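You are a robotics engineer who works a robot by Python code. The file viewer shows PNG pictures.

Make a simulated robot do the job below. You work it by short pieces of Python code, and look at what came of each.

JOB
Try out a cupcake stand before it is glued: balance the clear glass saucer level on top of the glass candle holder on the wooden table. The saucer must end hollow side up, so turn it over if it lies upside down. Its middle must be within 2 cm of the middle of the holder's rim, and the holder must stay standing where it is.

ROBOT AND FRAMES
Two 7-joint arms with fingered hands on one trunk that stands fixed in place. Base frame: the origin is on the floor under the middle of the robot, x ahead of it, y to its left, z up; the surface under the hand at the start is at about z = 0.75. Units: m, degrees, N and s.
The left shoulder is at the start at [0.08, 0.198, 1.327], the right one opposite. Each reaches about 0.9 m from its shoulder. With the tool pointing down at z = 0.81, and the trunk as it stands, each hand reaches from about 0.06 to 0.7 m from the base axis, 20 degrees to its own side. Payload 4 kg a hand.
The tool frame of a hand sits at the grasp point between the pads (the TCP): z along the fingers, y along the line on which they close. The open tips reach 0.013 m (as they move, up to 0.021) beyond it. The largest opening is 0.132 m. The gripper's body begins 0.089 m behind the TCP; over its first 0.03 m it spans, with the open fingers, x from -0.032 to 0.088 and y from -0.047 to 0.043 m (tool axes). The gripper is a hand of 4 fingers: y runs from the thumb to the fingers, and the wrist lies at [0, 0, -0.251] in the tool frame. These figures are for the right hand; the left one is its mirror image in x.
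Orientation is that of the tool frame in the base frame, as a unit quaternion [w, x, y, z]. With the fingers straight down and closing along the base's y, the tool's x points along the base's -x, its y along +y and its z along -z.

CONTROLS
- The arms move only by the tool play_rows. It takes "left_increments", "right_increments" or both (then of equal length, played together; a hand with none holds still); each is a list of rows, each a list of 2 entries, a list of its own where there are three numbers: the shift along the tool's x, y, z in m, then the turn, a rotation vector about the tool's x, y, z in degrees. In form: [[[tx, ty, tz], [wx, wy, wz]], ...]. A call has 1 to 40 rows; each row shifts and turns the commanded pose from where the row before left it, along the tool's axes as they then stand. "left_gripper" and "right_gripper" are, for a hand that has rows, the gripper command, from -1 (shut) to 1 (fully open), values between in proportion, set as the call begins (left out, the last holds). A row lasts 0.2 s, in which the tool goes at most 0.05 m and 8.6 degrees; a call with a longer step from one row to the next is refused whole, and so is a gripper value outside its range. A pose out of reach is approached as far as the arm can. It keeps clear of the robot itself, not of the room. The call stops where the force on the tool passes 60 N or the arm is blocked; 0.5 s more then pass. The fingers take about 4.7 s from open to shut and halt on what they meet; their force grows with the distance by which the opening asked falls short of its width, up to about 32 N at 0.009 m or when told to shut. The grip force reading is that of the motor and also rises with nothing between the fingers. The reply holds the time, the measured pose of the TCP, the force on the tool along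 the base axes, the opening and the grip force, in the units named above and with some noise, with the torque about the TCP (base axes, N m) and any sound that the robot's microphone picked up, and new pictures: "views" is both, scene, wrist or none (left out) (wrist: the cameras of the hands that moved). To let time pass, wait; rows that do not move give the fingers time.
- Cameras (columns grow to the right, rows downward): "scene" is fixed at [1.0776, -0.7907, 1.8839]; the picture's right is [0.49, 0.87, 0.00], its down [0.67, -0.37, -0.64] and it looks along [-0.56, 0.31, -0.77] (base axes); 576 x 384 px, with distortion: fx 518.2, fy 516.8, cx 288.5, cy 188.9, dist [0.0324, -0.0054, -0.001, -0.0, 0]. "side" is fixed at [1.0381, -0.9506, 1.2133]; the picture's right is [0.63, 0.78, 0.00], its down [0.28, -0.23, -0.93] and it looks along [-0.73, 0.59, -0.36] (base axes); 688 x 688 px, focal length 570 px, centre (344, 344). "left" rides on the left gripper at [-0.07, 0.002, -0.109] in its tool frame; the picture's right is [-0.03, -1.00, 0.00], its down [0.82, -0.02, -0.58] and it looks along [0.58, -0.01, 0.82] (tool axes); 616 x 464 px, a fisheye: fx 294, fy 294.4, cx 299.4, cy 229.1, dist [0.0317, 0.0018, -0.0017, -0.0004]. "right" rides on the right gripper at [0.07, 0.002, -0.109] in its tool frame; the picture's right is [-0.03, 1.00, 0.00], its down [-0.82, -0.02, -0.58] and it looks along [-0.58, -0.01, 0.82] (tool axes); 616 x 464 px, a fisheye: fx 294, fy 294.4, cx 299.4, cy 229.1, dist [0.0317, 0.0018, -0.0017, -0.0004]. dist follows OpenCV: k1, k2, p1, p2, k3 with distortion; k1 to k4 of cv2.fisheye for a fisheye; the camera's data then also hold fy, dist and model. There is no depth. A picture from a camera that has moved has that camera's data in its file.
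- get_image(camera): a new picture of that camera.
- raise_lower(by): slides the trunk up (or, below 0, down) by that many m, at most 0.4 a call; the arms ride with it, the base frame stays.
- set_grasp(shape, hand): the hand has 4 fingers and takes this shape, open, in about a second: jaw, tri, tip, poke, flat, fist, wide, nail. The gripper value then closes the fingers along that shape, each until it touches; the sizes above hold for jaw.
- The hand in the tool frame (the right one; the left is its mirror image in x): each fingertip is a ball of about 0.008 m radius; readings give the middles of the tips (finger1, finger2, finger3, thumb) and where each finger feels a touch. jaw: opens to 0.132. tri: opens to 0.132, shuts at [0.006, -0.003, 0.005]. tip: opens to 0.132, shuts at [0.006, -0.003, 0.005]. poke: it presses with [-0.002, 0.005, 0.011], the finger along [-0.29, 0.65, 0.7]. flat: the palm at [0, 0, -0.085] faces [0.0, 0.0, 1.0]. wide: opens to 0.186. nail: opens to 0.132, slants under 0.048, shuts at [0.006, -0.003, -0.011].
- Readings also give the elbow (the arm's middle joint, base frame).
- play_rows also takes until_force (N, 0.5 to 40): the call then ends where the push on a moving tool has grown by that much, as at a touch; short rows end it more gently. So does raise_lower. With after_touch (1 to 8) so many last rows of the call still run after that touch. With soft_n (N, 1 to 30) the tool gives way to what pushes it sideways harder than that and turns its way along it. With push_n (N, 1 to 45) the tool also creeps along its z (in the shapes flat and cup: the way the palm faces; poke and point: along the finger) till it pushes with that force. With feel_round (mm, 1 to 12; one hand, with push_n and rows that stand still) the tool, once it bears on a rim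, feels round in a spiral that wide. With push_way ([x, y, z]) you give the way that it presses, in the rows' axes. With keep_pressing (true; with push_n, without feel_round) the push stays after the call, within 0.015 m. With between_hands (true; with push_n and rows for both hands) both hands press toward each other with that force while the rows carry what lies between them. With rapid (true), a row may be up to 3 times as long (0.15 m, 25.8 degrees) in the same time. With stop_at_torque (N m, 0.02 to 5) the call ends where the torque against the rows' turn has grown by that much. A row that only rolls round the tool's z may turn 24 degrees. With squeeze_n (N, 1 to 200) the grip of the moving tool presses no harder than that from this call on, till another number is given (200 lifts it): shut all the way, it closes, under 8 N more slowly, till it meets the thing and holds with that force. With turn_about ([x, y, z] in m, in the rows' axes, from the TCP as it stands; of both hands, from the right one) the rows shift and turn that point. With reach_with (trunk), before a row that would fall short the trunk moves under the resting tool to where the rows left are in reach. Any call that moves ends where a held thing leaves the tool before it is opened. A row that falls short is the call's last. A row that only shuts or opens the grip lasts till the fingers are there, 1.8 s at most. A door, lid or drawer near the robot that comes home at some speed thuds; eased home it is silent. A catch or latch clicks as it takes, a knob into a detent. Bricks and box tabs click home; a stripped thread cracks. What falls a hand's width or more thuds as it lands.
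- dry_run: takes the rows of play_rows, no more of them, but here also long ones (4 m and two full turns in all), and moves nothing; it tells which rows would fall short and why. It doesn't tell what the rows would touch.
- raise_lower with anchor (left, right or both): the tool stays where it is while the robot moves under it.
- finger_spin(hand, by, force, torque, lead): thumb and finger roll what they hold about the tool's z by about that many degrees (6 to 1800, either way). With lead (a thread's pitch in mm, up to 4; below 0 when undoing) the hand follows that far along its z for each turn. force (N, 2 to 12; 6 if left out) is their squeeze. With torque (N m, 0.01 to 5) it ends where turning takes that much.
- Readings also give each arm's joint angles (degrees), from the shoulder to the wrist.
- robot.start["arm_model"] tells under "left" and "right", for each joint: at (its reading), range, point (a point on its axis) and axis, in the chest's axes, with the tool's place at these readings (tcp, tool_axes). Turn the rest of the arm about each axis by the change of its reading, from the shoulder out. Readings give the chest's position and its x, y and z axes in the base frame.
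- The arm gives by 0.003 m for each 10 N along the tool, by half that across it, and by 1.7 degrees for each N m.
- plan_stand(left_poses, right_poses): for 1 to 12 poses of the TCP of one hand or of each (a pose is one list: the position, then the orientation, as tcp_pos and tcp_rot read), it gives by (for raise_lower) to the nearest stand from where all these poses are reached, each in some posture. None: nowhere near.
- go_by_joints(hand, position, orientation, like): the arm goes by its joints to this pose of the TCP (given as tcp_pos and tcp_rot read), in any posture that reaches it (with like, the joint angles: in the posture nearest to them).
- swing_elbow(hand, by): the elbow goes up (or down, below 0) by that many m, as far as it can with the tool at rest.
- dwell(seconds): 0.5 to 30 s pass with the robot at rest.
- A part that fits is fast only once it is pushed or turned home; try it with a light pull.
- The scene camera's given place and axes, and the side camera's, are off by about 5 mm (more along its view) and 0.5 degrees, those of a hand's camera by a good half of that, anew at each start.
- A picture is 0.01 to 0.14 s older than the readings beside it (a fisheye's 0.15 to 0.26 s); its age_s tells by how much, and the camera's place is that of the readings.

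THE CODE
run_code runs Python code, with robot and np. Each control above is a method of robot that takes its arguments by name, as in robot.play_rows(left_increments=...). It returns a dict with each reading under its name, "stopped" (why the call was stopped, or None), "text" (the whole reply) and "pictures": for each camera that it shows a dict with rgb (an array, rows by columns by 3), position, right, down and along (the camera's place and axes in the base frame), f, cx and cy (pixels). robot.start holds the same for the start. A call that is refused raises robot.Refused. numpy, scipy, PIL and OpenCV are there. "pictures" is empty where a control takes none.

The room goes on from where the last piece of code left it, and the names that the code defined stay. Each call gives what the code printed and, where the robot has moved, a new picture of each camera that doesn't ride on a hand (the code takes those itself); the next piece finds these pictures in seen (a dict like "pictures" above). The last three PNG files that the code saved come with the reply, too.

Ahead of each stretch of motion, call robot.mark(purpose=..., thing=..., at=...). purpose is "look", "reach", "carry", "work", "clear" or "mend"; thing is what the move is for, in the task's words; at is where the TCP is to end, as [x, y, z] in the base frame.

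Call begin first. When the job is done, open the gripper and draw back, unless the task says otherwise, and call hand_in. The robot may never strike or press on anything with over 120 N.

Request:
begin()

```text
The code runs in /workdir/runs/start0.
t: 0.0
left_tcp_pos: [0.6294, -0.087, 1.0431]
left_tcp_rot: [-0.001, 0.0, 1.0, -0.001]
left_force: [-0.5, 0.1, -0.8]
left_ft_torque: [-0.02, 0.05, -0.01]
left_grip_width: 0.1317
left_gripper_force: 0.1
left_shape: jaw
left_fingertips: [[-0.0179, 0.0745, 0.005], [0.0175, 0.0738, 0.0053], [0.0186, -0.0744, 0.0051], [-0.0181, -0.074, 0.0049]]
left_joint angles: [-27.4, 60.6, 11.4, 38.0, 124.7, 141.9, -117.9]
left_elbow: [0.3604, 0.0524, 1.2251]
right_tcp_pos: [0.2865, -0.4176, 0.9341]
right_tcp_rot: [0.0, 0.0, 1.0, 0.0]
right_force: [-0.4, 0.3, -0.3]
right_ft_torque: [0.03, -0.01, -0.01]
right_grip_width: 0.132
right_gripper_force: 0.0
right_shape: jaw
right_fingertips: [[0.0181, 0.0743, 0.0045], [-0.018, 0.0747, 0.0049], [-0.0181, -0.0749, 0.0052], [0.0178, -0.0739, 0.0054]]
right_joint angles: [46.7, -40.3, 72.5, 85.7, 107.0, 162.7, -29.8]
right_elbow: [0.0864, -0.2032, 1.0781]
trunk travel left (down, up): [-0.736, 0.104]
chest position: [0.0032, -0.002, 1.3261]
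chest axes: [[1.0, 0.0, -0.0022], [0.0, 1.0, 0.0013], [0.0022, -0.0013, 1.0]]
at 0 s; pictures: scene, side
```

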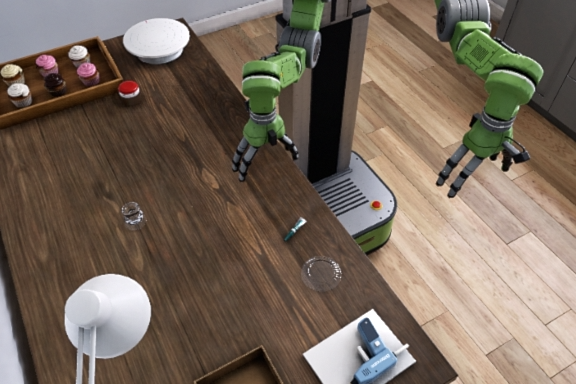

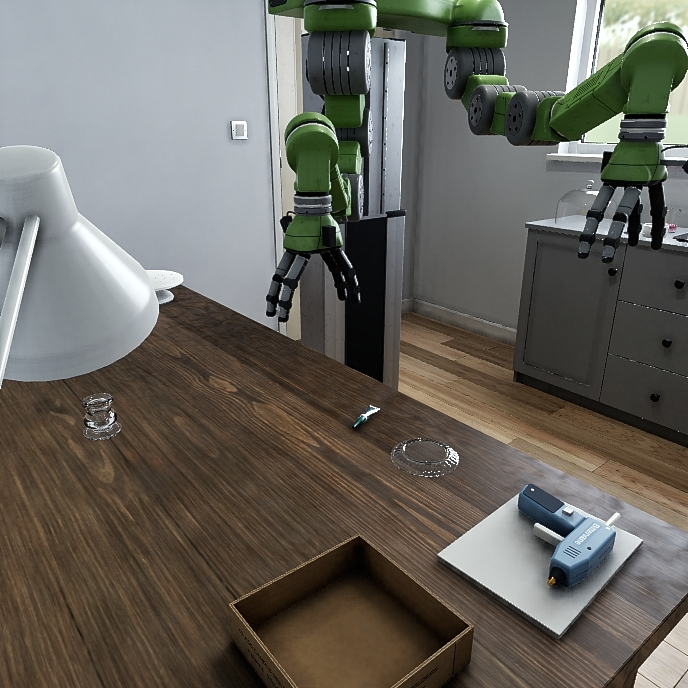

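```python
from PIL import Image
import cv2
print(robot.start.keys())
print(robot.start['arm_model'])
P={}
for c in ['scene','side','left','right']:
    r=robot.get_image(camera=c)
    p=r['pictures'][c]; P[c]=p
    print(c,{k:v for k,v in p.items() if k!='rgb'})
def crop(p,x0,y0,x1,y1,s):
    a=p['rgb'] if isinstance(p,dict) else p
    return cv2.resize(np.array(a)[y0:y1,x0:x1].astype(np.uint8),None,fx=s,fy=s,interpolation=cv2.INTER_CUBIC)
Image.fromarray(np.hstack([P['left']['rgb'],P['right']['rgb']])).save('h.png')
Image.fromarray(np.hstack([crop(P['side'],380,420,470,490,8),crop(P['side'],70,380,140,450,8)])).save('a.png')
Image.fromarray(np.hstack([crop(P['scene'],290,245,355,305,10),crop(P['scene'],105,185,165,245,10)])).save('b.png')
```

```text
dict_keys(['stopped', 'text', 't', 'left_tcp_pos', 'left_tcp_rot', 'left_force', 'left_ft_torque', 'left_grip_width', 'left_gripper_force', 'left_shape', 'left_fingertips', 'left_joint angles', 'left_elbow', 'right_tcp_pos', 'right_tcp_rot', 'right_force', 'right_ft_torque', 'right_grip_width', 'right_gripper_force', 'right_shape', 'right_fingertips', 'right_joint angles', 'right_elbow', 'trunk travel left (down, up)', 'chest position', 'chest axes', 'pictures', 'arm_model'])
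{'left': {'at': [-27.42, 60.58, 11.35, 38.01, 124.65, 141.86, -117.93], 'range': [[-107.0, 107.0], [-66.0, 124.0], [-26.0, 95.0], [2.0, 147.0], [-164.0, 164.0], [-164.0, 164.0], [-172.0, 172.0]], 'point': [[0.0768, 0.1994, 0.1001], [0.077, 0.1993, 0.0001], [0.2071, 0.1318, -0.0821], [0.3587, 0.0531, -0.0995], [0.4511, 0.0052, -0.0998], [0.6241, -0.0845, -0.0285], [0.6243, -0.0847, -0.0985]], 'axis': [[-0.0022, 0.0013, 1.0], [-0.4605, -0.8877, 0.0001], [-0.4605, -0.8877, 0.0001], [-0.4605, -0.8877, 0.0001], [-0.8337, 0.4324, -0.3434], [-0.4074, 0.7661, 0.4972], [-0.0036, 0.0021, 1.0]], 'slides': [False, False, False, False, False, False, False], 'tcp': [0.625, -0.0851, -0.2799], 'tool_axes': [[-1.0, 0.0, -0.0035], [0.0, 1.0, -0.0021], [0.0036, -0.0021, -1.0]]}, 'right': {'at': [46.72, -40.25, 72.46, 85.67, 106.99, 162.73, -29.76], 'range': [[-107.0, 107.0], [-66.0, 124.0], [-26.0, 95.0], [2.0, 147.0], [-164.0, 164.0], [-164.0, 164.0], [-172.0, 172.0]], 'point': [[0.0768, -0.1957, 0.1006], [0.077, -0.1958, 0.0006], [0.0029, -0.117, -0.1279], [0.0855, -0.2045, -0.2505], [0.1562, -0.2796, -0.2364], [0.2817, -0.4129, -0.1389], [0.282, -0.4131, -0.2089]], 'axis': [[0.0022, -0.0013, -1.0], [-0.728, -0.6856, -0.0007], [-0.728, -0.6856, -0.0007], [-0.728, -0.6856, -0.0007], [0.605, -0.6428, 0.4699], [0.7539, -0.431, -0.4958], [0.0047, -0.0018, -1.0]], 'slides': [False, False, False, False, False, False, False], 'tcp': [0.2829, -0.4134, -0.3902], 'tool_axes': [[-1.0, 0.0004, -0.0047], [0.0004, 1.0, -0.0018], [0.0047, -0.0018, -1.0]]}}
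scene {'position': array([ 1.0776, -0.7907,  1.8839]), 'right': array([0.4876, 0.8731, 0.    ]), 'down': array([ 0.6692, -0.3738, -0.6422]), 'along': array([-0.5607,  0.3132, -0.7665]), 'f': 518.2, 'cx': 288.5, 'cy': 188.9, 'fy': 516.8, 'dist': array([ 0.0324, -0.0054, -0.001 , -0.    ,  0.    ]), 'model': 'radial', 'age_s': 0.037}
side {'position': array([ 1.0381, -0.9506,  1.2133]), 'right': array([0.6277, 0.7784, 0.    ]), 'down': array([ 0.2799, -0.2257, -0.9331]), 'along': array([-0.7264,  0.5857, -0.3596]), 'f': 570.2, 'cx': 344.0, 'cy': 344.0, 'age_s': 0.015}
left {'position': array([ 0.7005, -0.0868,  1.1526]), 'right': array([ 0.026 , -0.9997, -0.    ]), 'down': array([-0.815 , -0.0212,  0.579 ]), 'along': array([-0.5789, -0.0151, -0.8153]), 'f': 294.0, 'cx': 299.4, 'cy': 229.1, 'fy': 294.4, 'dist': array([ 0.0317,  0.0018, -0.0017, -0.0004]), 'model': 'fisheye', 'age_s': 0.211}
right {'position': array([ 0.2165, -0.413 ,  1.0423]), 'right': array([ 0.0253,  0.9997, -0.0011]), 'down': array([ 0.8158, -0.02  ,  0.5781]), 'along': array([ 0.5778, -0.0155, -0.816 ]), 'f': 294.0, 'cx': 299.4, 'cy': 229.1, 'fy': 294.4, 'dist': array([ 0.0317,  0.0018, -0.0017, -0.0004]), 'model': 'fisheye', 'age_s': 0.186}
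at 0 s; pictures: h.png, a.png, b.png
```

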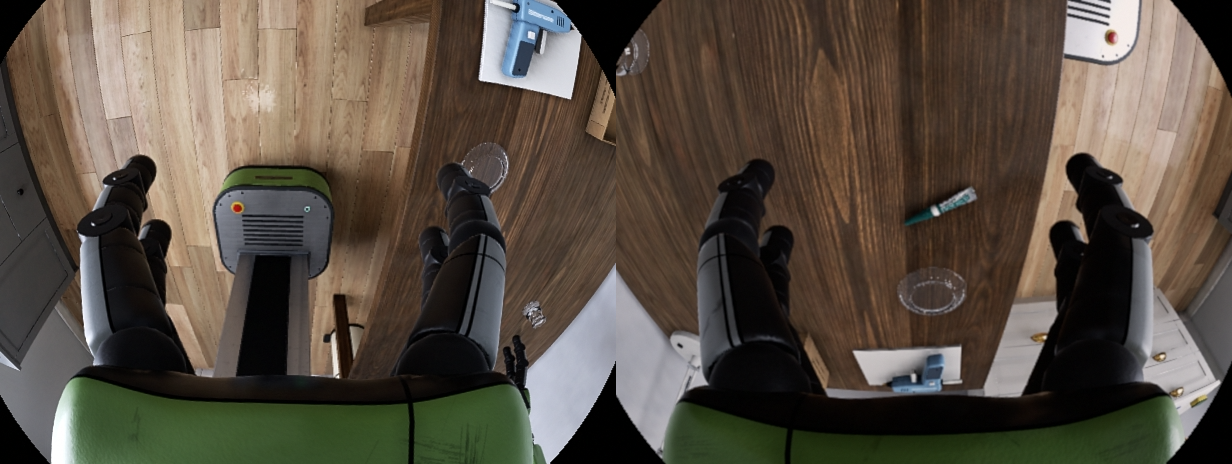

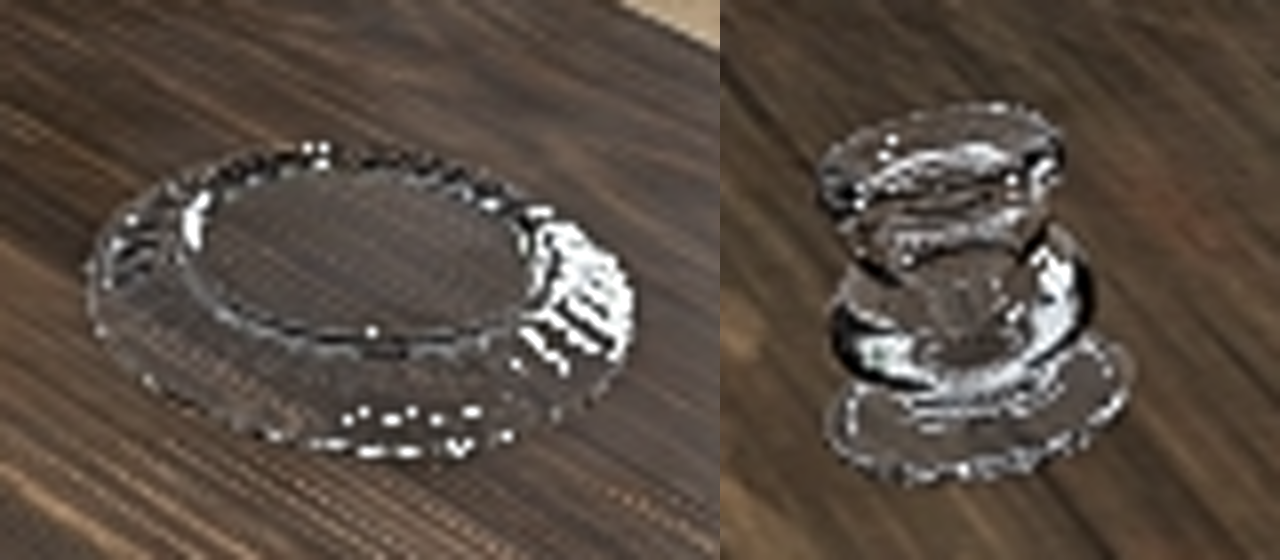

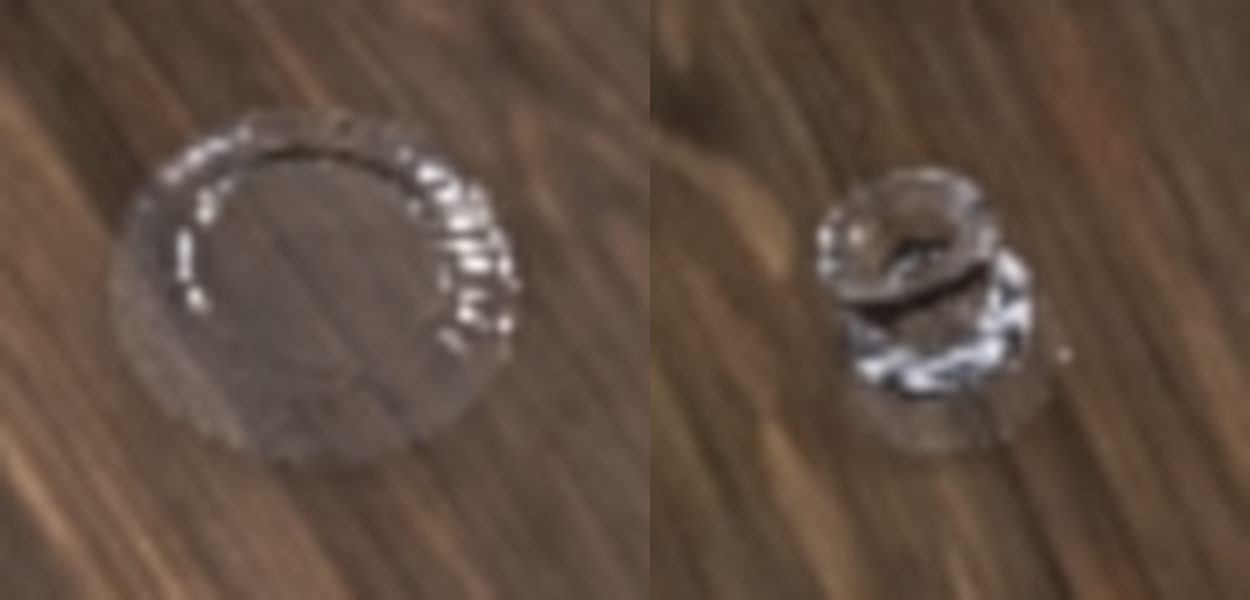

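```python
from scipy.spatial.transform import Rotation as Rot
from scipy.optimize import least_squares
def KK(p): return np.array([[p['f'],0,p['cx']],[0,p.get('fy',p['f']),p['cy']],[0,0,1.]])
def RR(p): return np.array([p['right'],p['down'],p['along']],float)
def proj(p,X):
    X=np.atleast_2d(np.array(X,float)); Xc=(X-p['position'])@RR(p).T
    if p.get('model')=='fisheye':
        r=np.hypot(Xc[:,0],Xc[:,1]); th=np.arctan2(r,Xc[:,2]); k=p['dist']
        td=th*(1+k[0]*th**2+k[1]*th**4+k[2]*th**6+k[3]*th**8)
        return np.c_[p['cx']+p['f']*td*Xc[:,0]/r,p['cy']+p['fy']*td*Xc[:,1]/r]
    d=np.array(p.get('dist',np.zeros(5)),float)
    return cv2.projectPoints(Xc,np.zeros(3),np.zeros(3),KK(p),d)[0][:,0]
def ray(p,uv):
    uv=np.array(uv,float).reshape(-1,1,2)
    if p.get('model')=='fisheye': n=cv2.fisheye.undistortPoints(uv,KK(p),np.array(p['dist'],float))[:,0]
    else: n=cv2.undistortPoints(uv,KK(p),np.array(p.get('dist',np.zeros(5)),float))[:,0]
    d=np.c_[n,np.ones(len(n))]@RR(p); return d/np.linalg.norm(d,axis=1)[:,None]
def onz(p,uv,z):
    d=ray(p,uv); return p['position']+d*((z-p['position'][2])/d[:,2])[:,None]
def tri(obs):
    A=np.zeros((3,3));b=np.zeros(3)
    for p,uv in obs:
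        d=ray(p,uv)[0];M=np.eye(3)-np.outer(d,d);A+=M;b+=M@p['position']
    X=np.linalg.solve(A,b);return X,[ (proj(p,X)[0]-uv).round(1) for p,uv in obs]
def avg(c,n=8):
    L=[robot.get_image(camera=c)['pictures'][c] for i in range(n)]
    p=dict(L[-1]);p['rgb']=np.mean([l['rgb'] for l in L],0).astype(np.uint8)
    for k in['position','right','down','along']:p[k]=np.mean([l[k] for l in L],0)
    return p
P={c:avg(c) for c in P}
np.set_printoptions(precision=4,suppress=True,linewidth=150)
Image.fromarray(np.hstack([crop(P['right'],270,255,360,330,8),crop(P['left'],450,130,525,205,8)])).save('h.png')
Image.fromarray(np.hstack([crop(P['side'],380,420,470,490,8),crop(P['side'],70,380,140,450,8)])).save('a.png')
Image.fromarray(np.hstack([crop(P['scene'],290,245,355,305,10),crop(P['scene'],105,185,165,245,10)])).save('b.png')
print(tri([(P['side'],[380+360/8-.5,420+303/8-.5]),(P['scene'],[290+31.4-.5,245+29-.5]),(P['right'],[315.5,291])]))
print(tri([(P['side'],[380+360/8-.5,420+255/8-.5]),(P['scene'],[290+31.4-.5,245+26.5-.5])]))
print(tri([(P['side'],[70+(940-720)/8-.5,380+165/8-.5]),(P['scene'],[105+(907-650)/10-.5,185+23.6-.5])]))
print(tri([(P['side'],[70+(978-720)/8-.5,380+405/8-.5]),(P['scene'],[105+(947-650)/10-.5,185+37-.5])]))
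```

```text
(array([ 0.5353, -0.3945,  0.749 ]), [array([-2.6, -2.4]), array([0.2, 2.2]), array([ 2.3, -0.1])])
(array([ 0.5272, -0.386 ,  0.7495]), [array([-2.5, -0.8]), array([1.4, 0.7])])
(array([ 0.1356, -0.7426,  0.7945]), [array([-1.6, -0.1]), array([1., 0.])])
(array([ 0.1406, -0.745 ,  0.7421]), [array([-1.9, -0.1]), array([1.2, 0. ])])
at 0 s; pictures: h.png, a.png, b.png
```

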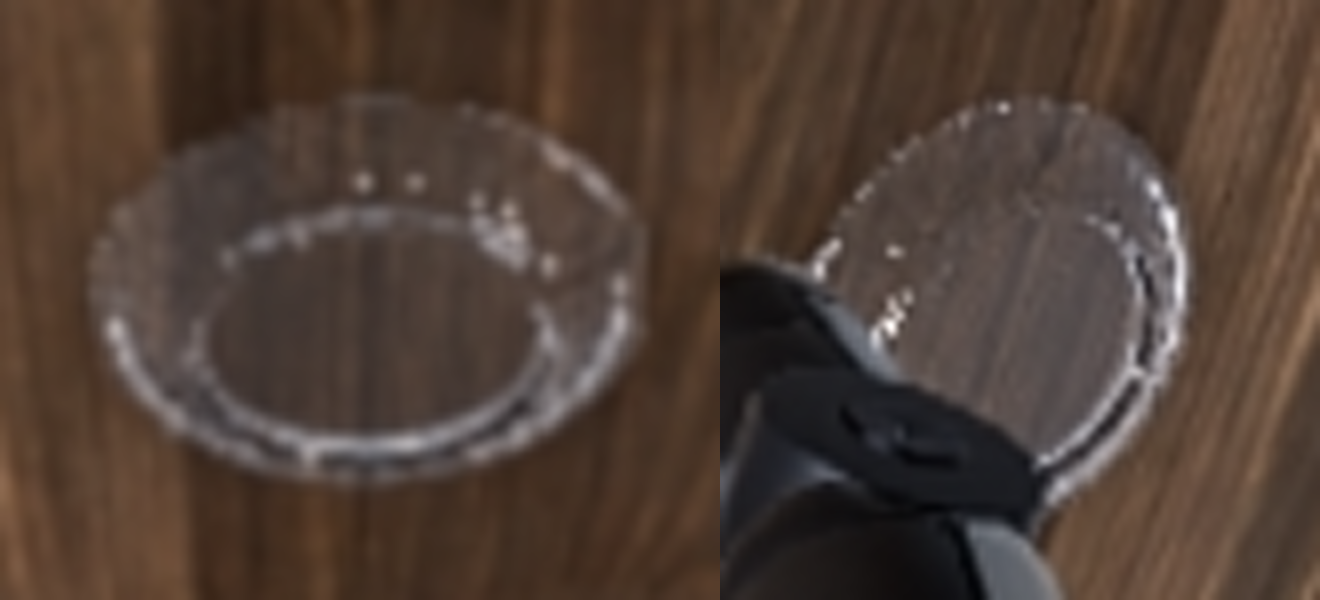

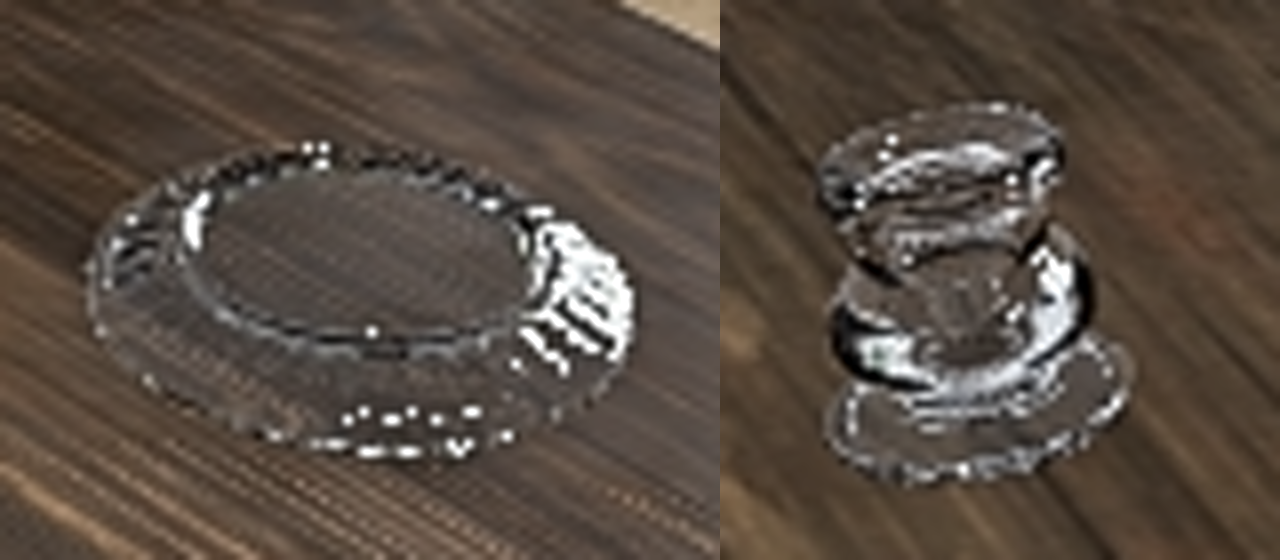

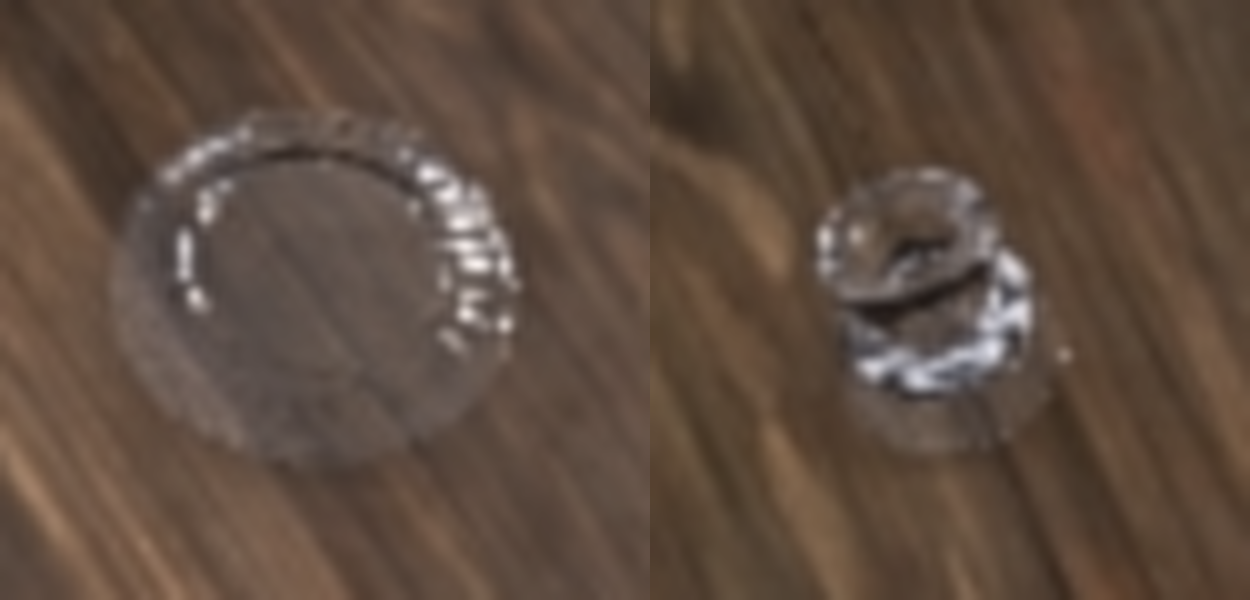

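```python
def cp(pts,x0,y0,s,ox=0): return (np.array(pts,float)-[ox,0])/s+[x0,y0]-.5+.5/s
outer={'right':cp([(90,290),(120,205),(200,142),(280,110),(380,96),(470,110),(550,143),(610,190),(645,260),(630,345),(570,418),(480,462),(370,482),(260,468),(170,425),(110,355)],270,255,8),
'left':cp([(815,268),(858,197),(900,152),(965,113),(1030,98),(1100,118),(1155,175),(1188,260),(1180,350),(1135,430),(1070,490)],450,130,8,720),
'side':cp([(87,285),(110,225),(180,180),(310,148),(440,160),(550,207),(615,255),(634,310),(615,370),(550,420),(460,450),(380,456),(270,437),(150,385),(100,332)],380,420,8),
'scene':cp([(112,300),(135,212),(190,152),(245,122),(320,110),(400,130),(470,185),(510,260),(510,340),(465,415),(400,455),(320,468),(230,450),(150,390)],290,245,10)}
inner={'right':cp([(195,340),(228,262),(290,228),(380,214),(470,228),(545,325),(525,390),(460,428),(370,445),(280,432),(220,395)],270,255,8),
'left':cp([(1100,220),(1135,265),(1140,340),(1115,400),(1050,455),(1030,205)],450,130,8,720),
'side':cp([(185,245),(205,200),(260,178),(350,170),(440,185),(510,222),(535,270),(500,318),(380,343),(290,333),(220,305)],380,420,8),
'scene':cp([(183,255),(207,200),(260,163),(320,155),(380,175),(415,205),(443,280),(410,350),(320,380),(197,300)],290,245,10)}
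def circ(X):
    A=np.c_[2*X[:,:2],np.ones(len(X))];s=np.linalg.lstsq(A,(X[:,:2]**2).sum(1),rcond=None)[0]
    r=np.sqrt(s[2]+s[0]**2+s[1]**2);return np.array([s[0],s[1],r,np.std(np.linalg.norm(X[:,:2]-s[:2],axis=1))])
for z in [.745,.75,.755]:
  for c in outer: print('outer',z,c,circ(onz(P[c],outer[c],z)))
for z in [.76,.765,.77]:
  for c in outer: print('inner',z,c,circ(onz(P[c],inner[c],z)))
# ortho
def ortho(p,z,x0=-.1,x1=.9,y0=-1.05,y1=-.15,res=.0015):
    xs=np.arange(x1,x0,-res);ys=np.arange(y1,y0,-res)
    Y,X=np.meshgrid(ys,xs)
    uv=proj(p,np.c_[X.ravel(),Y.ravel(),np.full(X.size,z)]).reshape(*X.shape,2).astype(np.float32)
    return cv2.remap(np.array(p['rgb']),uv[...,0],uv[...,1],cv2.INTER_CUBIC)
O={c:ortho(P[c],.75) for c in P}
Image.fromarray(np.vstack([np.hstack([O['scene'],O['side']]),np.hstack([O['left'],O['right']])])).save('o.png')
```

```text
outer 0.745 right [ 0.5438 -0.3972  0.0523  0.0007]
outer 0.745 left [ 0.5398 -0.4028  0.0511  0.0009]
outer 0.745 side [ 0.5357 -0.3892  0.0521  0.001 ]
outer 0.745 scene [ 0.5272 -0.3893  0.0511  0.0007]
outer 0.75 right [ 0.5383 -0.3974  0.0515  0.0007]
outer 0.75 left [ 0.5418 -0.399   0.0505  0.0009]
outer 0.75 side [ 0.5411 -0.3952  0.0515  0.001 ]
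outer 0.75 scene [ 0.5296 -0.3911  0.0509  0.0007]
outer 0.755 right [ 0.5328 -0.3977  0.0506  0.0007]
outer 0.755 left [ 0.5438 -0.3951  0.0498  0.0009]
outer 0.755 side [ 0.5464 -0.4012  0.0509  0.0009]
outer 0.755 scene [ 0.532  -0.3929  0.0507  0.0007]
inner 0.76 right [ 0.5353 -0.3975  0.0317  0.0005]
inner 0.76 left [ 0.5436 -0.3993  0.0305  0.0004]
inner 0.76 side [ 0.5422 -0.3977  0.0315  0.0009]
inner 0.76 scene [ 0.5294 -0.3917  0.0322  0.0005]
inner 0.765 right [ 0.5296 -0.3978  0.0312  0.0005]
inner 0.765 left [ 0.5456 -0.3953  0.0302  0.0004]
inner 0.765 side [ 0.5477 -0.4038  0.0311  0.0009]
inner 0.765 scene [ 0.5318 -0.3935  0.0321  0.0005]
inner 0.77 right [ 0.524  -0.398   0.0306  0.0005]
inner 0.77 left [ 0.5476 -0.3913  0.0298  0.0004]
inner 0.77 side [ 0.5532 -0.4099  0.0308  0.0009]
inner 0.77 scene [ 0.5342 -0.3952  0.0319  0.0005]
at 0 s; pictures: o.png
```

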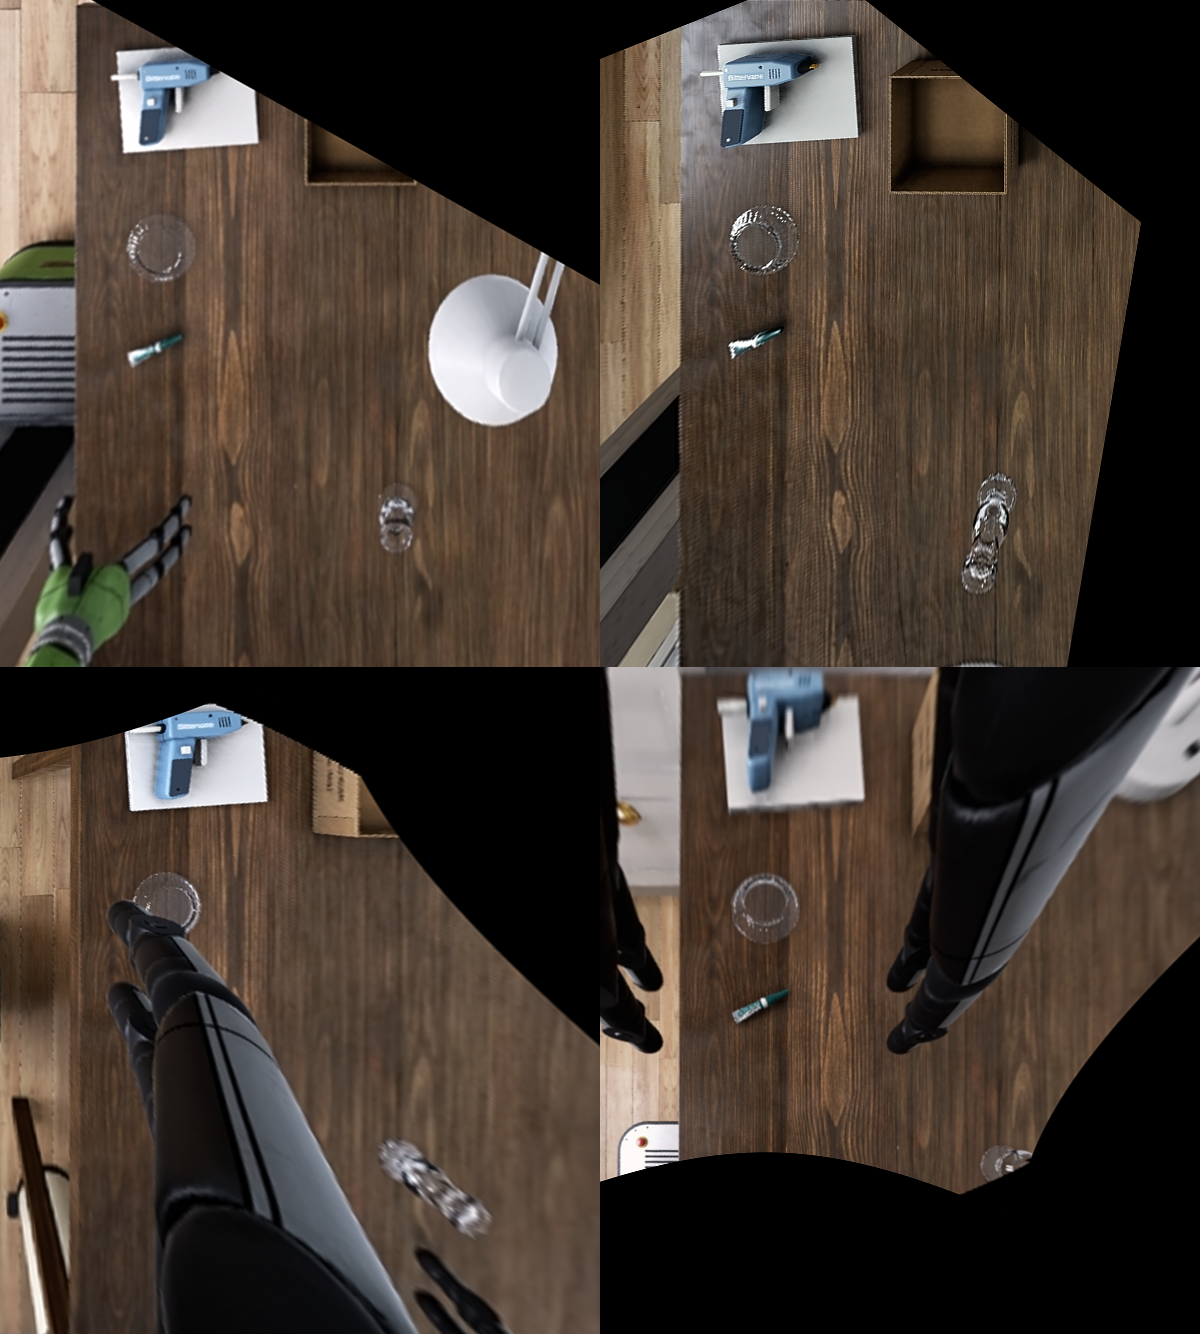

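```python
AM=robot.start['arm_model']; CH0=np.array(robot.start['chest position'])
def fk(q,h='right',dz=0):
    m=AM[h];R=np.eye(3);t=np.zeros(3);pts=[];axs=[]
    for i in range(7):
        a=np.array(m['axis'][i]);a=a/np.linalg.norm(a);p=np.array(m['point'][i])
        pts.append(R@p+t);axs.append(R@a)
        Ri=Rot.from_rotvec(a*np.radians(q[i]-m['at'][i])).as_matrix()
        t=t+R@(p-Ri@p);R=R@Ri
    o=CH0+[0,0,dz]
    return R@np.array(m['tcp'])+t+o,R@np.array(m['tool_axes']).T,np.array(pts)+o,np.array(axs)
def ik(p,R,q0,h='right',dz=0,w=1e-4):
    lo,hi=np.array(AM[h]['range']).T;q0=np.clip(q0,lo+.01,hi-.01)
    def f(q):
        a,b,_,_=fk(q,h,dz);return np.r_[a-p,.3*Rot.from_matrix(b@R.T).as_rotvec(),w*np.radians(q-q0)]
    def J(q):
        a,b,pts,ax=fk(q,h,dz);return np.radians(np.vstack([np.cross(ax,a-pts).T,.3*ax.T,w*np.eye(7)]))
    s=least_squares(f,q0,J,bounds=(lo,hi),max_nfev=60);return s.x,np.linalg.norm(s.fun[:6])
def ori(az,el,roll):
    # tool z at azimuth az, elevation el; roll 0: tool y downward-ish
    a,e=np.radians([az,el]);z=np.array([np.cos(a)*np.cos(e),np.sin(a)*np.cos(e),np.sin(e)]);x=np.array([np.sin(a),-np.cos(a),0]);y=np.cross(z,x)
    return np.c_[x,y,z]@Rot.from_euler('z',roll,degrees=True).as_matrix()
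def quat(R): q=Rot.from_matrix(R).as_quat();return [q[3],q[0],q[1],q[2]]
def q2R(q): return Rot.from_quat([q[1],q[2],q[3],q[0]]).as_matrix()
rng=np.random.default_rng(0)
def sols(p,R,dz,n=14,h='right'):
    lo,hi=np.array(AM[h]['range']).T;out=[]
    for i in range(n):
        q,e=ik(np.array(p),R,rng.uniform(lo,hi),h,dz)
        if e<1e-3: out.append(q)
    return out
print('lamp',tri([(P['scene'],[87,305]),(P['side'],[25,160])]))
print(ori(-90,-90,0))
for dz in [-.1,-.2,-.3,-.4,-.5]:
  for el in [10,24]:
    S=sols([.54,-.245,.755],ori(-90,el,0),dz)
    print('pick',dz,el,len(S))
    for sg in [1,-1]:
        T=[q for q in S if q[5]*sg>0]
        if T: q=min(T,key=lambda q:abs(q[5]));print('   ',q.round(),fk(q,dz=dz)[2][3:6].round(2).tolist())
```

```text
lamp (array([ 0.6224, -0.8719,  1.1927]), [array([ 0.6, -0.1]), array([-1.3, -0.2])])
[[-1. -0.  0.]
 [-0.  1. -0.]
 [ 0. -0. -1.]]
pick -0.1 10 0
pick -0.1 24 0
pick -0.2 10 0
pick -0.2 24 0
pick -0.3 10 11
    [-24.  31.  -2.  61.  18. 150.  25.] [[0.26, -0.12, 0.75], [0.35, -0.08, 0.71], [0.54, 0.0, 0.71]]
    [ -24.   29.    1.   59.  -39. -150.  -32.] [[0.26, -0.12, 0.75], [0.35, -0.08, 0.72], [0.54, 0.0, 0.71]]
pick -0.3 24 12
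    [-22.  36. -11.  51.   5. 153.  29.] [[0.27, -0.12, 0.76], [0.35, -0.09, 0.7], [0.54, -0.02, 0.65]]
    [ -22.   36.  -11.   51.  -46. -153.  -22.] [[0.27, -0.12, 0.76], [0.35, -0.09, 0.7], [0.54, -0.02, 0.65]]
pick -0.4 10 11
    [-24.  38. -16.  86.  19. 140.  13.] [[0.26, -0.12, 0.65], [0.36, -0.08, 0.65], [0.54, 0.0, 0.71]]
    [ -24.   41.  -21.   88.  -54. -140.  -59.] [[0.26, -0.12, 0.65], [0.36, -0.08, 0.65], [0.54, 0.0, 0.71]]
pick -0.4 24 9
    [-22.  33. -11.  77.  12. 134.  23.] [[0.25, -0.13, 0.64], [0.35, -0.09, 0.62], [0.54, -0.02, 0.65]]
pick -0.5 10 11
    [-24.  41. -10.  92.  21. 130.   5.] [[0.29, -0.11, 0.57], [0.38, -0.07, 0.6], [0.54, 0.0, 0.71]]
    [ -24.   20.   35.   63.  -61. -134.  -73.] [[0.28, -0.11, 0.6], [0.37, -0.07, 0.61], [0.54, 0.0, 0.71]]
pick -0.5 24 9
    [-22.  34.  -6.  88.  18. 121.  17.] [[0.27, -0.12, 0.56], [0.37, -0.08, 0.56], [0.54, -0.02, 0.65]]
    [ -22.   32.   -3.   86.  -80. -121.  -81.] [[0.27, -0.12, 0.56], [0.37, -0.08, 0.56], [0.54, -0.02, 0.65]]
at 0 s; pictures: none, as the robot has not moved
```

```python
H=np.array([.155,-.747,.805])
for dz in [0,-.15,-.32]:
  for az in [-90,-110,-130,-150]:
    R=ori(az,-24,180);u=np.array([np.cos(np.radians(az)),np.sin(np.radians(az)),0])
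    S=sols(H-.04*u+[0,0,.008],R,dz,n=16)
    print('place',dz,az,len(S))
    for sg in [1,-1]:
        T=[q for q in S if q[5]*sg>0]
        if T: q=max(T,key=lambda q:fk(q,dz=dz)[2][2:6,2].min());print('   ',q.round(),fk(q,dz=dz)[2][2:6].round(2).tolist())
Image.fromarray(crop(P['side'],230,0,688,400,3)).save('a.png')
Image.fromarray(crop(P['side'],520,480,688,688,5)).save('b.png')
Image.fromarray(crop(P['left'],330,0,616,380,3)).save('h.png')
```

```text
place 0 -90 7
    [ 75. -36.  88.   4.  51.  19. -53.] [[0.06, -0.1, 1.19], [0.1, -0.25, 1.12], [0.11, -0.31, 1.03], [0.15, -0.48, 0.92]]
    [ 75. -19.  23.  76. -37. -23.  53.] [[0.07, -0.15, 1.17], [0.08, -0.19, 1.0], [0.1, -0.28, 0.95], [0.16, -0.48, 0.92]]
place 0 -110 4
    [  61.  -19.   47.   45.   93.   54. -104.] [[0.05, -0.15, 1.17], [0.11, -0.25, 1.04], [0.15, -0.32, 0.97], [0.25, -0.49, 0.92]]
    [ 61.  -5.  13.  73. -51. -58.  96.] [[0.07, -0.18, 1.16], [0.1, -0.24, 1.0], [0.15, -0.32, 0.95], [0.25, -0.49, 0.92]]
place 0 -130 9
    [ 54.   4.  45.  17.  84.  81. -95.] [[0.09, -0.21, 1.16], [0.17, -0.33, 1.07], [0.22, -0.39, 1.0], [0.33, -0.54, 0.92]]
    [ 54.   6.  28.  38. -46. -84. 125.] [[0.09, -0.21, 1.16], [0.16, -0.31, 1.04], [0.21, -0.38, 0.98], [0.33, -0.54, 0.92]]
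place 0 -150 0
place -0.15 -90 3
    [ 75. -51.  79.  63. -19. -35.  40.] [[0.05, -0.07, 1.07], [0.08, -0.18, 0.94], [0.1, -0.28, 0.91], [0.16, -0.48, 0.92]]
place -0.15 -110 7
    [  61.  -41.   86.   44.  103.   62. -125.] [[0.03, -0.1, 1.05], [0.1, -0.23, 0.96], [0.15, -0.31, 0.92], [0.25, -0.49, 0.92]]
    [ 61. -43.  94.  34. -47. -60.  92.] [[0.02, -0.1, 1.05], [0.1, -0.23, 0.98], [0.15, -0.31, 0.93], [0.25, -0.49, 0.92]]
place -0.15 -130 5
    [  54.  -10.   55.   51.   87.   95. -130.] [[0.06, -0.17, 1.01], [0.15, -0.29, 0.92], [0.21, -0.37, 0.89], [0.33, -0.54, 0.92]]
    [  54.    1.   28.   74.  -33. -100.  103.] [[0.08, -0.2, 1.01], [0.15, -0.29, 0.88], [0.21, -0.38, 0.87], [0.33, -0.54, 0.92]]
place -0.15 -150 9
    [  53.   32.    1.   65.   71.  123. -137.] [[0.13, -0.27, 1.03], [0.21, -0.37, 0.91], [0.27, -0.45, 0.89], [0.39, -0.61, 0.92]]
    [  53.   18.   39.   32.  -26. -118.  133.] [[0.11, -0.24, 1.02], [0.21, -0.37, 0.96], [0.26, -0.45, 0.92], [0.39, -0.61, 0.92]]
place -0.32 -90 6
    [ 75.   1.  15. 129. 137.  95. 160.] [[0.08, -0.2, 0.84], [0.1, -0.28, 0.69], [0.12, -0.36, 0.75], [0.16, -0.48, 0.92]]
    [ 75. -53.  94.  77.   0. -63.  33.] [[0.05, -0.07, 0.91], [0.08, -0.2, 0.8], [0.11, -0.3, 0.82], [0.16, -0.48, 0.92]]
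place -0.32 -110 9
    [  61.  -25.   70.   82.  107.   91. -169.] [[0.05, -0.14, 0.85], [0.12, -0.26, 0.76], [0.17, -0.35, 0.79], [0.25, -0.49, 0.92]]
    [ 61. -40.  95.  61. -24. -82.  70.] [[0.03, -0.1, 0.88], [0.11, -0.24, 0.81], [0.16, -0.33, 0.82], [0.25, -0.49, 0.92]]
place -0.32 -130 3
    [  54.   -8.   70.   59.   82.  111. -159.] [[0.07, -0.18, 0.84], [0.16, -0.31, 0.79], [0.22, -0.4, 0.81], [0.33, -0.54, 0.92]]
    [  54.  -15.   89.   39.  -29. -105.   97.] [[0.05, -0.16, 0.84], [0.16, -0.3, 0.83], [0.22, -0.39, 0.84], [0.33, -0.54, 0.92]]
place -0.32 -150 4
    [  53.   19.   49.   47.   60.  134. -160.] [[0.11, -0.24, 0.85], [0.21, -0.38, 0.82], [0.28, -0.46, 0.83], [0.39, -0.61, 0.92]]
    [  53.   48.  -15.   92.  -20. -139.  113.] [[0.15, -0.3, 0.89], [0.23, -0.39, 0.77], [0.29, -0.48, 0.8], [0.39, -0.61, 0.92]]
at 0 s; pictures: a.png, b.png, h.png
```

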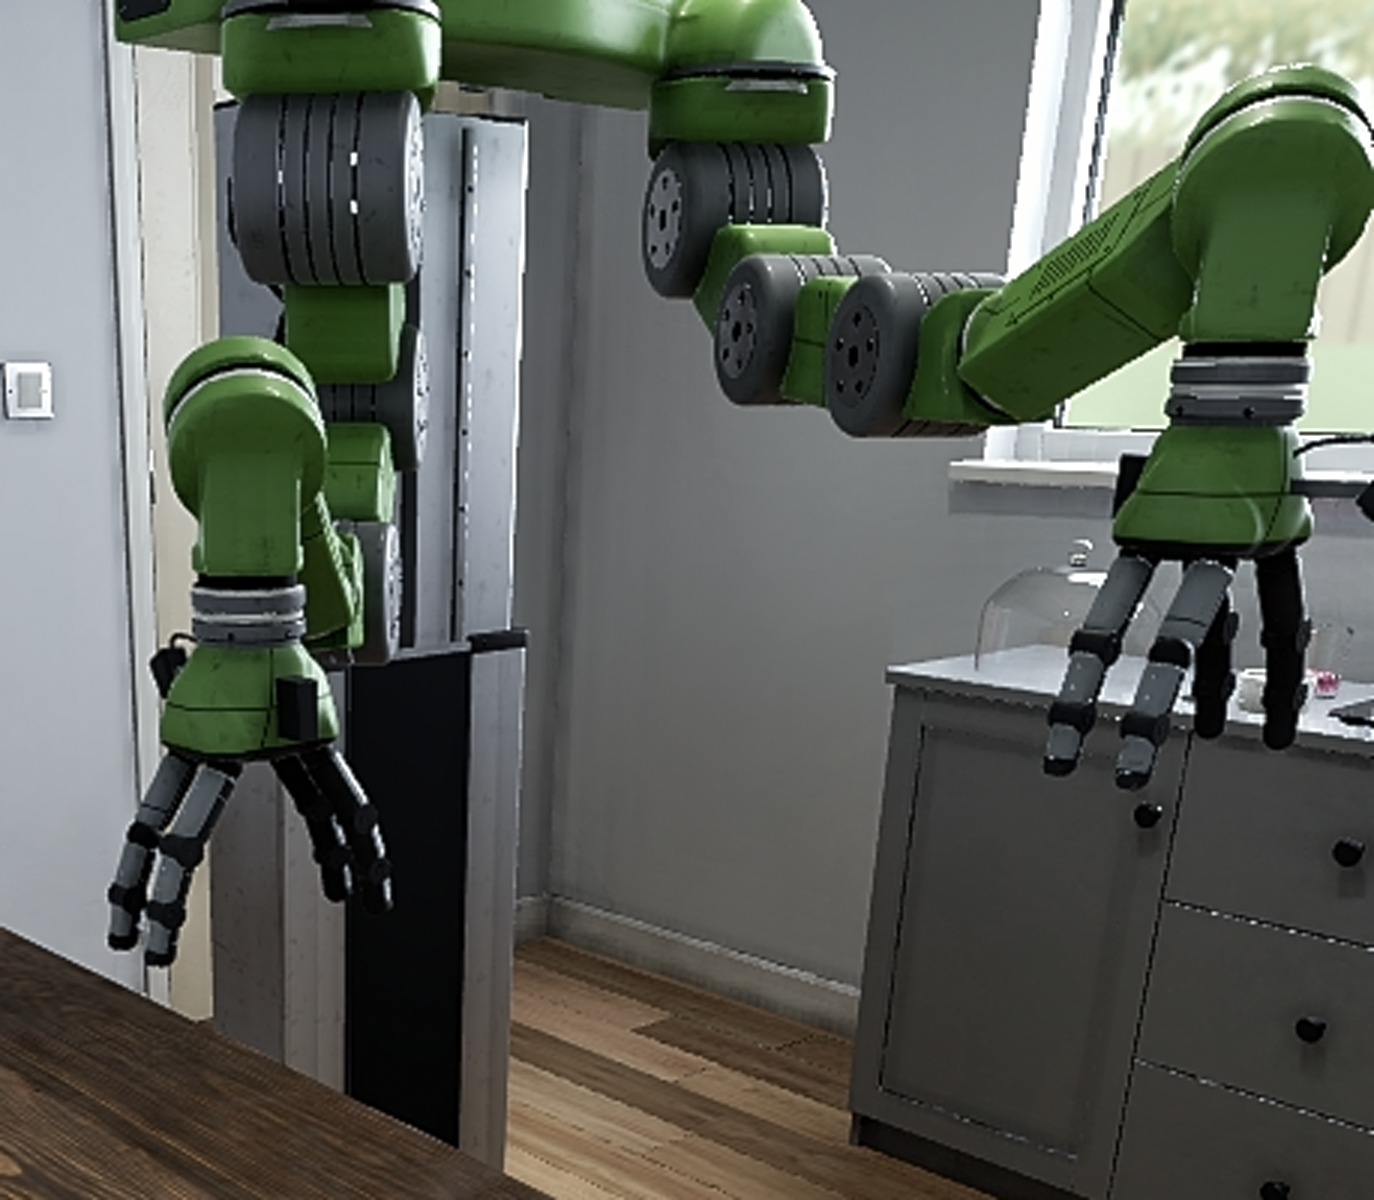

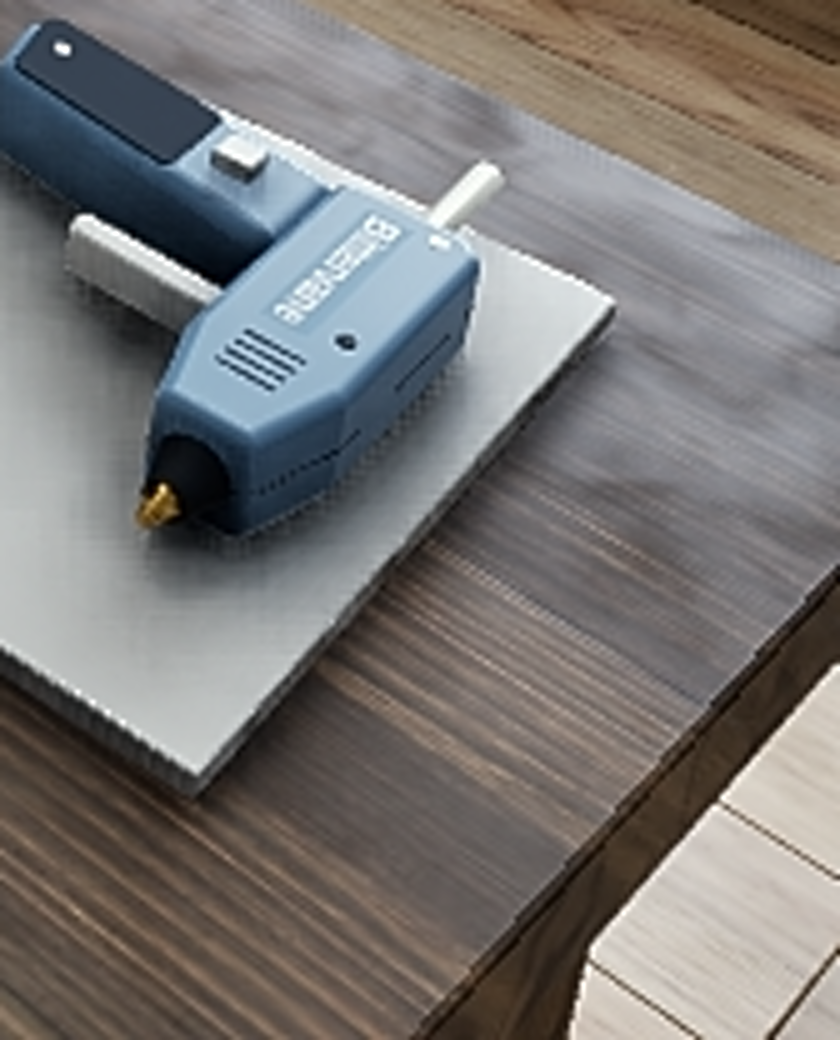

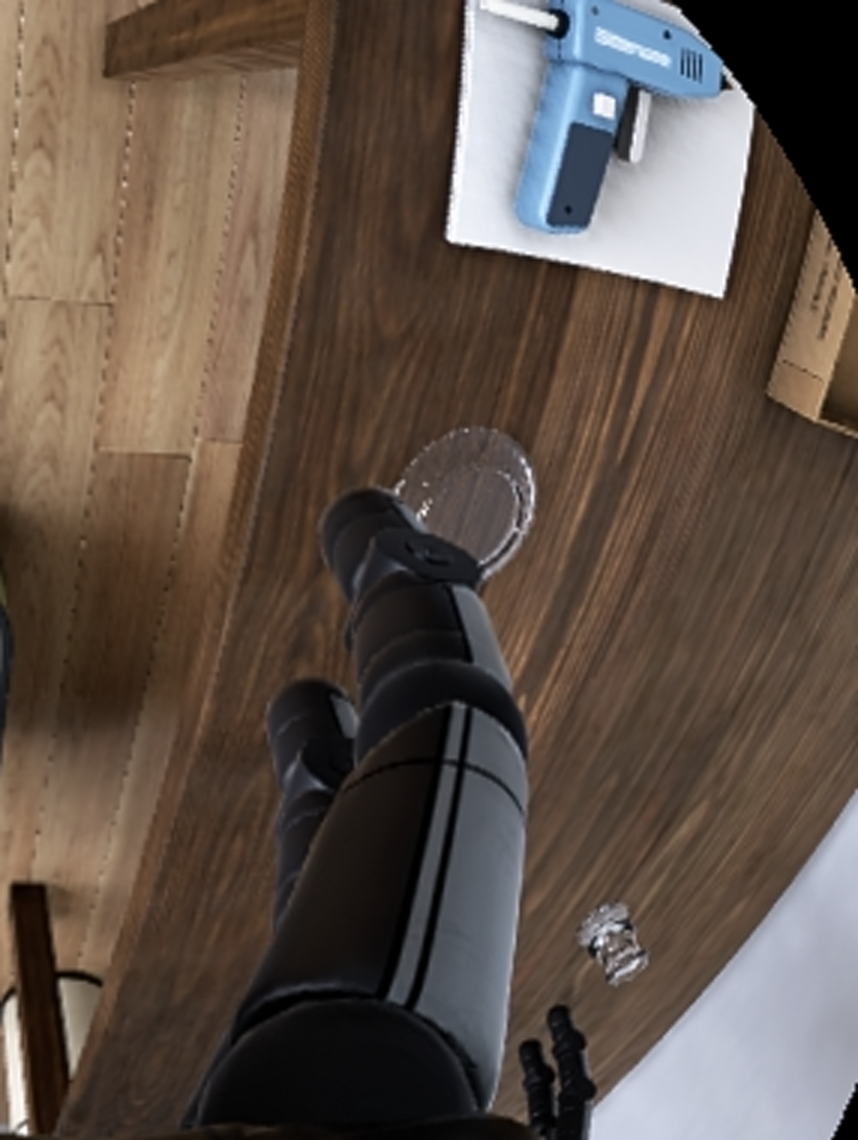

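```python
from scipy.spatial.transform import Slerp
last=robot.start
def pose(h='right'): return np.array(last[h+'_tcp_pos'],float),q2R(last[h+'_tcp_rot'])
def to_rows(poses,start):
    p,R=start;rows=[]
    for p2,R2 in poses:
        rows.append([(R.T@(p2-p)).tolist(),Rot.from_matrix(R.T@R2).as_rotvec(degrees=True).tolist()]);p,R=p2,R2
    return rows
def ease(n,ramp=3):
    w=np.minimum(np.minimum(np.arange(1,n+1),np.arange(n,0,-1)),ramp).astype(float);return np.cumsum(w)/w.sum()
def bez(ctrl,s):
    c=[np.array(x,float) for x in ctrl]
    while len(c)>1:c=[(1-s)*a+s*b for a,b in zip(c[:-1],c[1:])]
    return c[0]
def path(start,pts,R2,n,ramp=3):
    p,R=start;rv=Rot.from_matrix(R.T@R2).as_rotvec()
    return [(bez([p]+list(pts),s),R@Rot.from_rotvec(rv*s).as_matrix()) for s in ease(n,ramp)]
def gv(w): return w/.132*2-1
def play(**k):
    global last
    last=robot.play_rows(**k);print(last['text']);return last
DOWN=ori(-90,-90,0)
rr=to_rows(path(pose(),[[.52,-.397,.92],[.54,-.397,.825]],DOWN,12),pose())
lr=to_rows(path(pose('left'),[[.58,.25,1.043]],DOWN,12),pose('left'))
d=robot.dry_run(right_increments=rr,left_increments=lr);print(d['text'])
```

```text
every row is in reach
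left fingertips at the last pose, as now bent (base frame): [[0.597, 0.325, 1.04], [0.561, 0.325, 1.04], [0.561, 0.177, 1.039], [0.597, 0.177, 1.039]]
right fingertips at the last pose, as now bent (base frame): [[0.522, -0.32, 0.821], [0.558, -0.32, 0.821], [0.558, -0.468, 0.821], [0.522, -0.468, 0.821]]
at 0 s; pictures: scene, side
```

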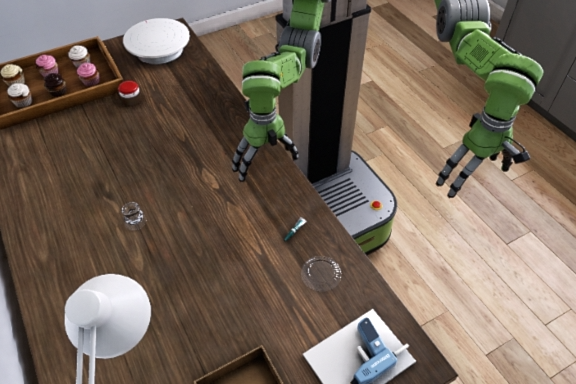

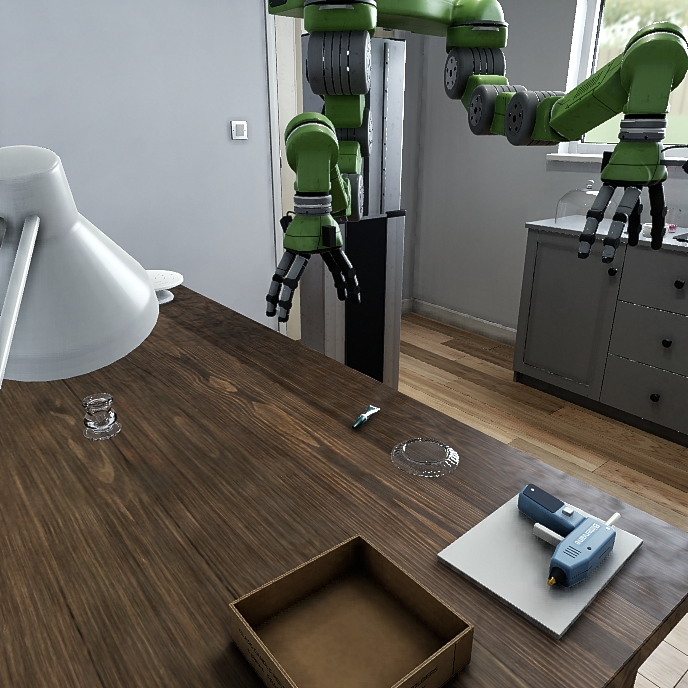

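```python
robot.mark(purpose='reach',thing='clear glass saucer',at=[.54,-.397,.825])
play(right_increments=rr,left_increments=lr,right_gripper=gv(.06))
P1={c:avg(c,4) for c in ['right','side','scene']}; S1=last
Image.fromarray(crop(P1['right'],0,0,616,464,2)).save('h.png')
```

```text
t: 3.5
left_tcp_pos: [0.579, 0.2493, 1.0462]
left_tcp_rot: [-0.001, 0.0, 1.0, 0.0]
left_force: [-0.2, 0.7, 0.1]
left_ft_torque: [0.04, -0.03, 0.0]
left_grip_width: 0.1317
left_gripper_force: 0.0
left_shape: jaw
left_fingertips: [[-0.0179, 0.0745, 0.005], [0.0175, 0.0738, 0.0053], [0.0186, -0.0744, 0.0051], [-0.0181, -0.074, 0.0049]]
left_joint angles: [6.0, 14.1, 83.5, 13.8, 122.2, 145.1, -153.9]
left_elbow: [0.2808, 0.2196, 1.2221]
right_tcp_pos: [0.5391, -0.3939, 0.8255]
right_tcp_rot: [0.0, 0.0, 1.0, 0.0]
right_force: [-0.3, 0.1, 0.5]
right_ft_torque: [0.01, 0.01, 0.0]
right_grip_width: 0.0604
right_gripper_force: 0.0
right_shape: jaw
right_fingertips: [[0.0174, 0.038, 0.0052], [-0.0181, 0.0381, 0.0051], [-0.018, -0.0383, 0.0046], [0.0179, -0.038, 0.0042]]
right_joint angles: [23.4, 22.0, 13.4, 66.2, 135.1, 126.8, 21.7]
right_elbow: [0.2521, -0.27, 1.0528]
left joints allow a turn about the tool's z of: [20.0, -340.0]
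right joints allow a turn about the tool's z of: [150.0, -200.0]
trunk travel left (down, up): [-0.736, 0.104]
chest position: [0.0027, -0.0, 1.325]
chest axes: [[1.0, 0.0, -0.0029], [0.0, 1.0, 0.0004], [0.0029, -0.0004, 1.0]]
at 4 s; pictures: scene, side, h.png
```

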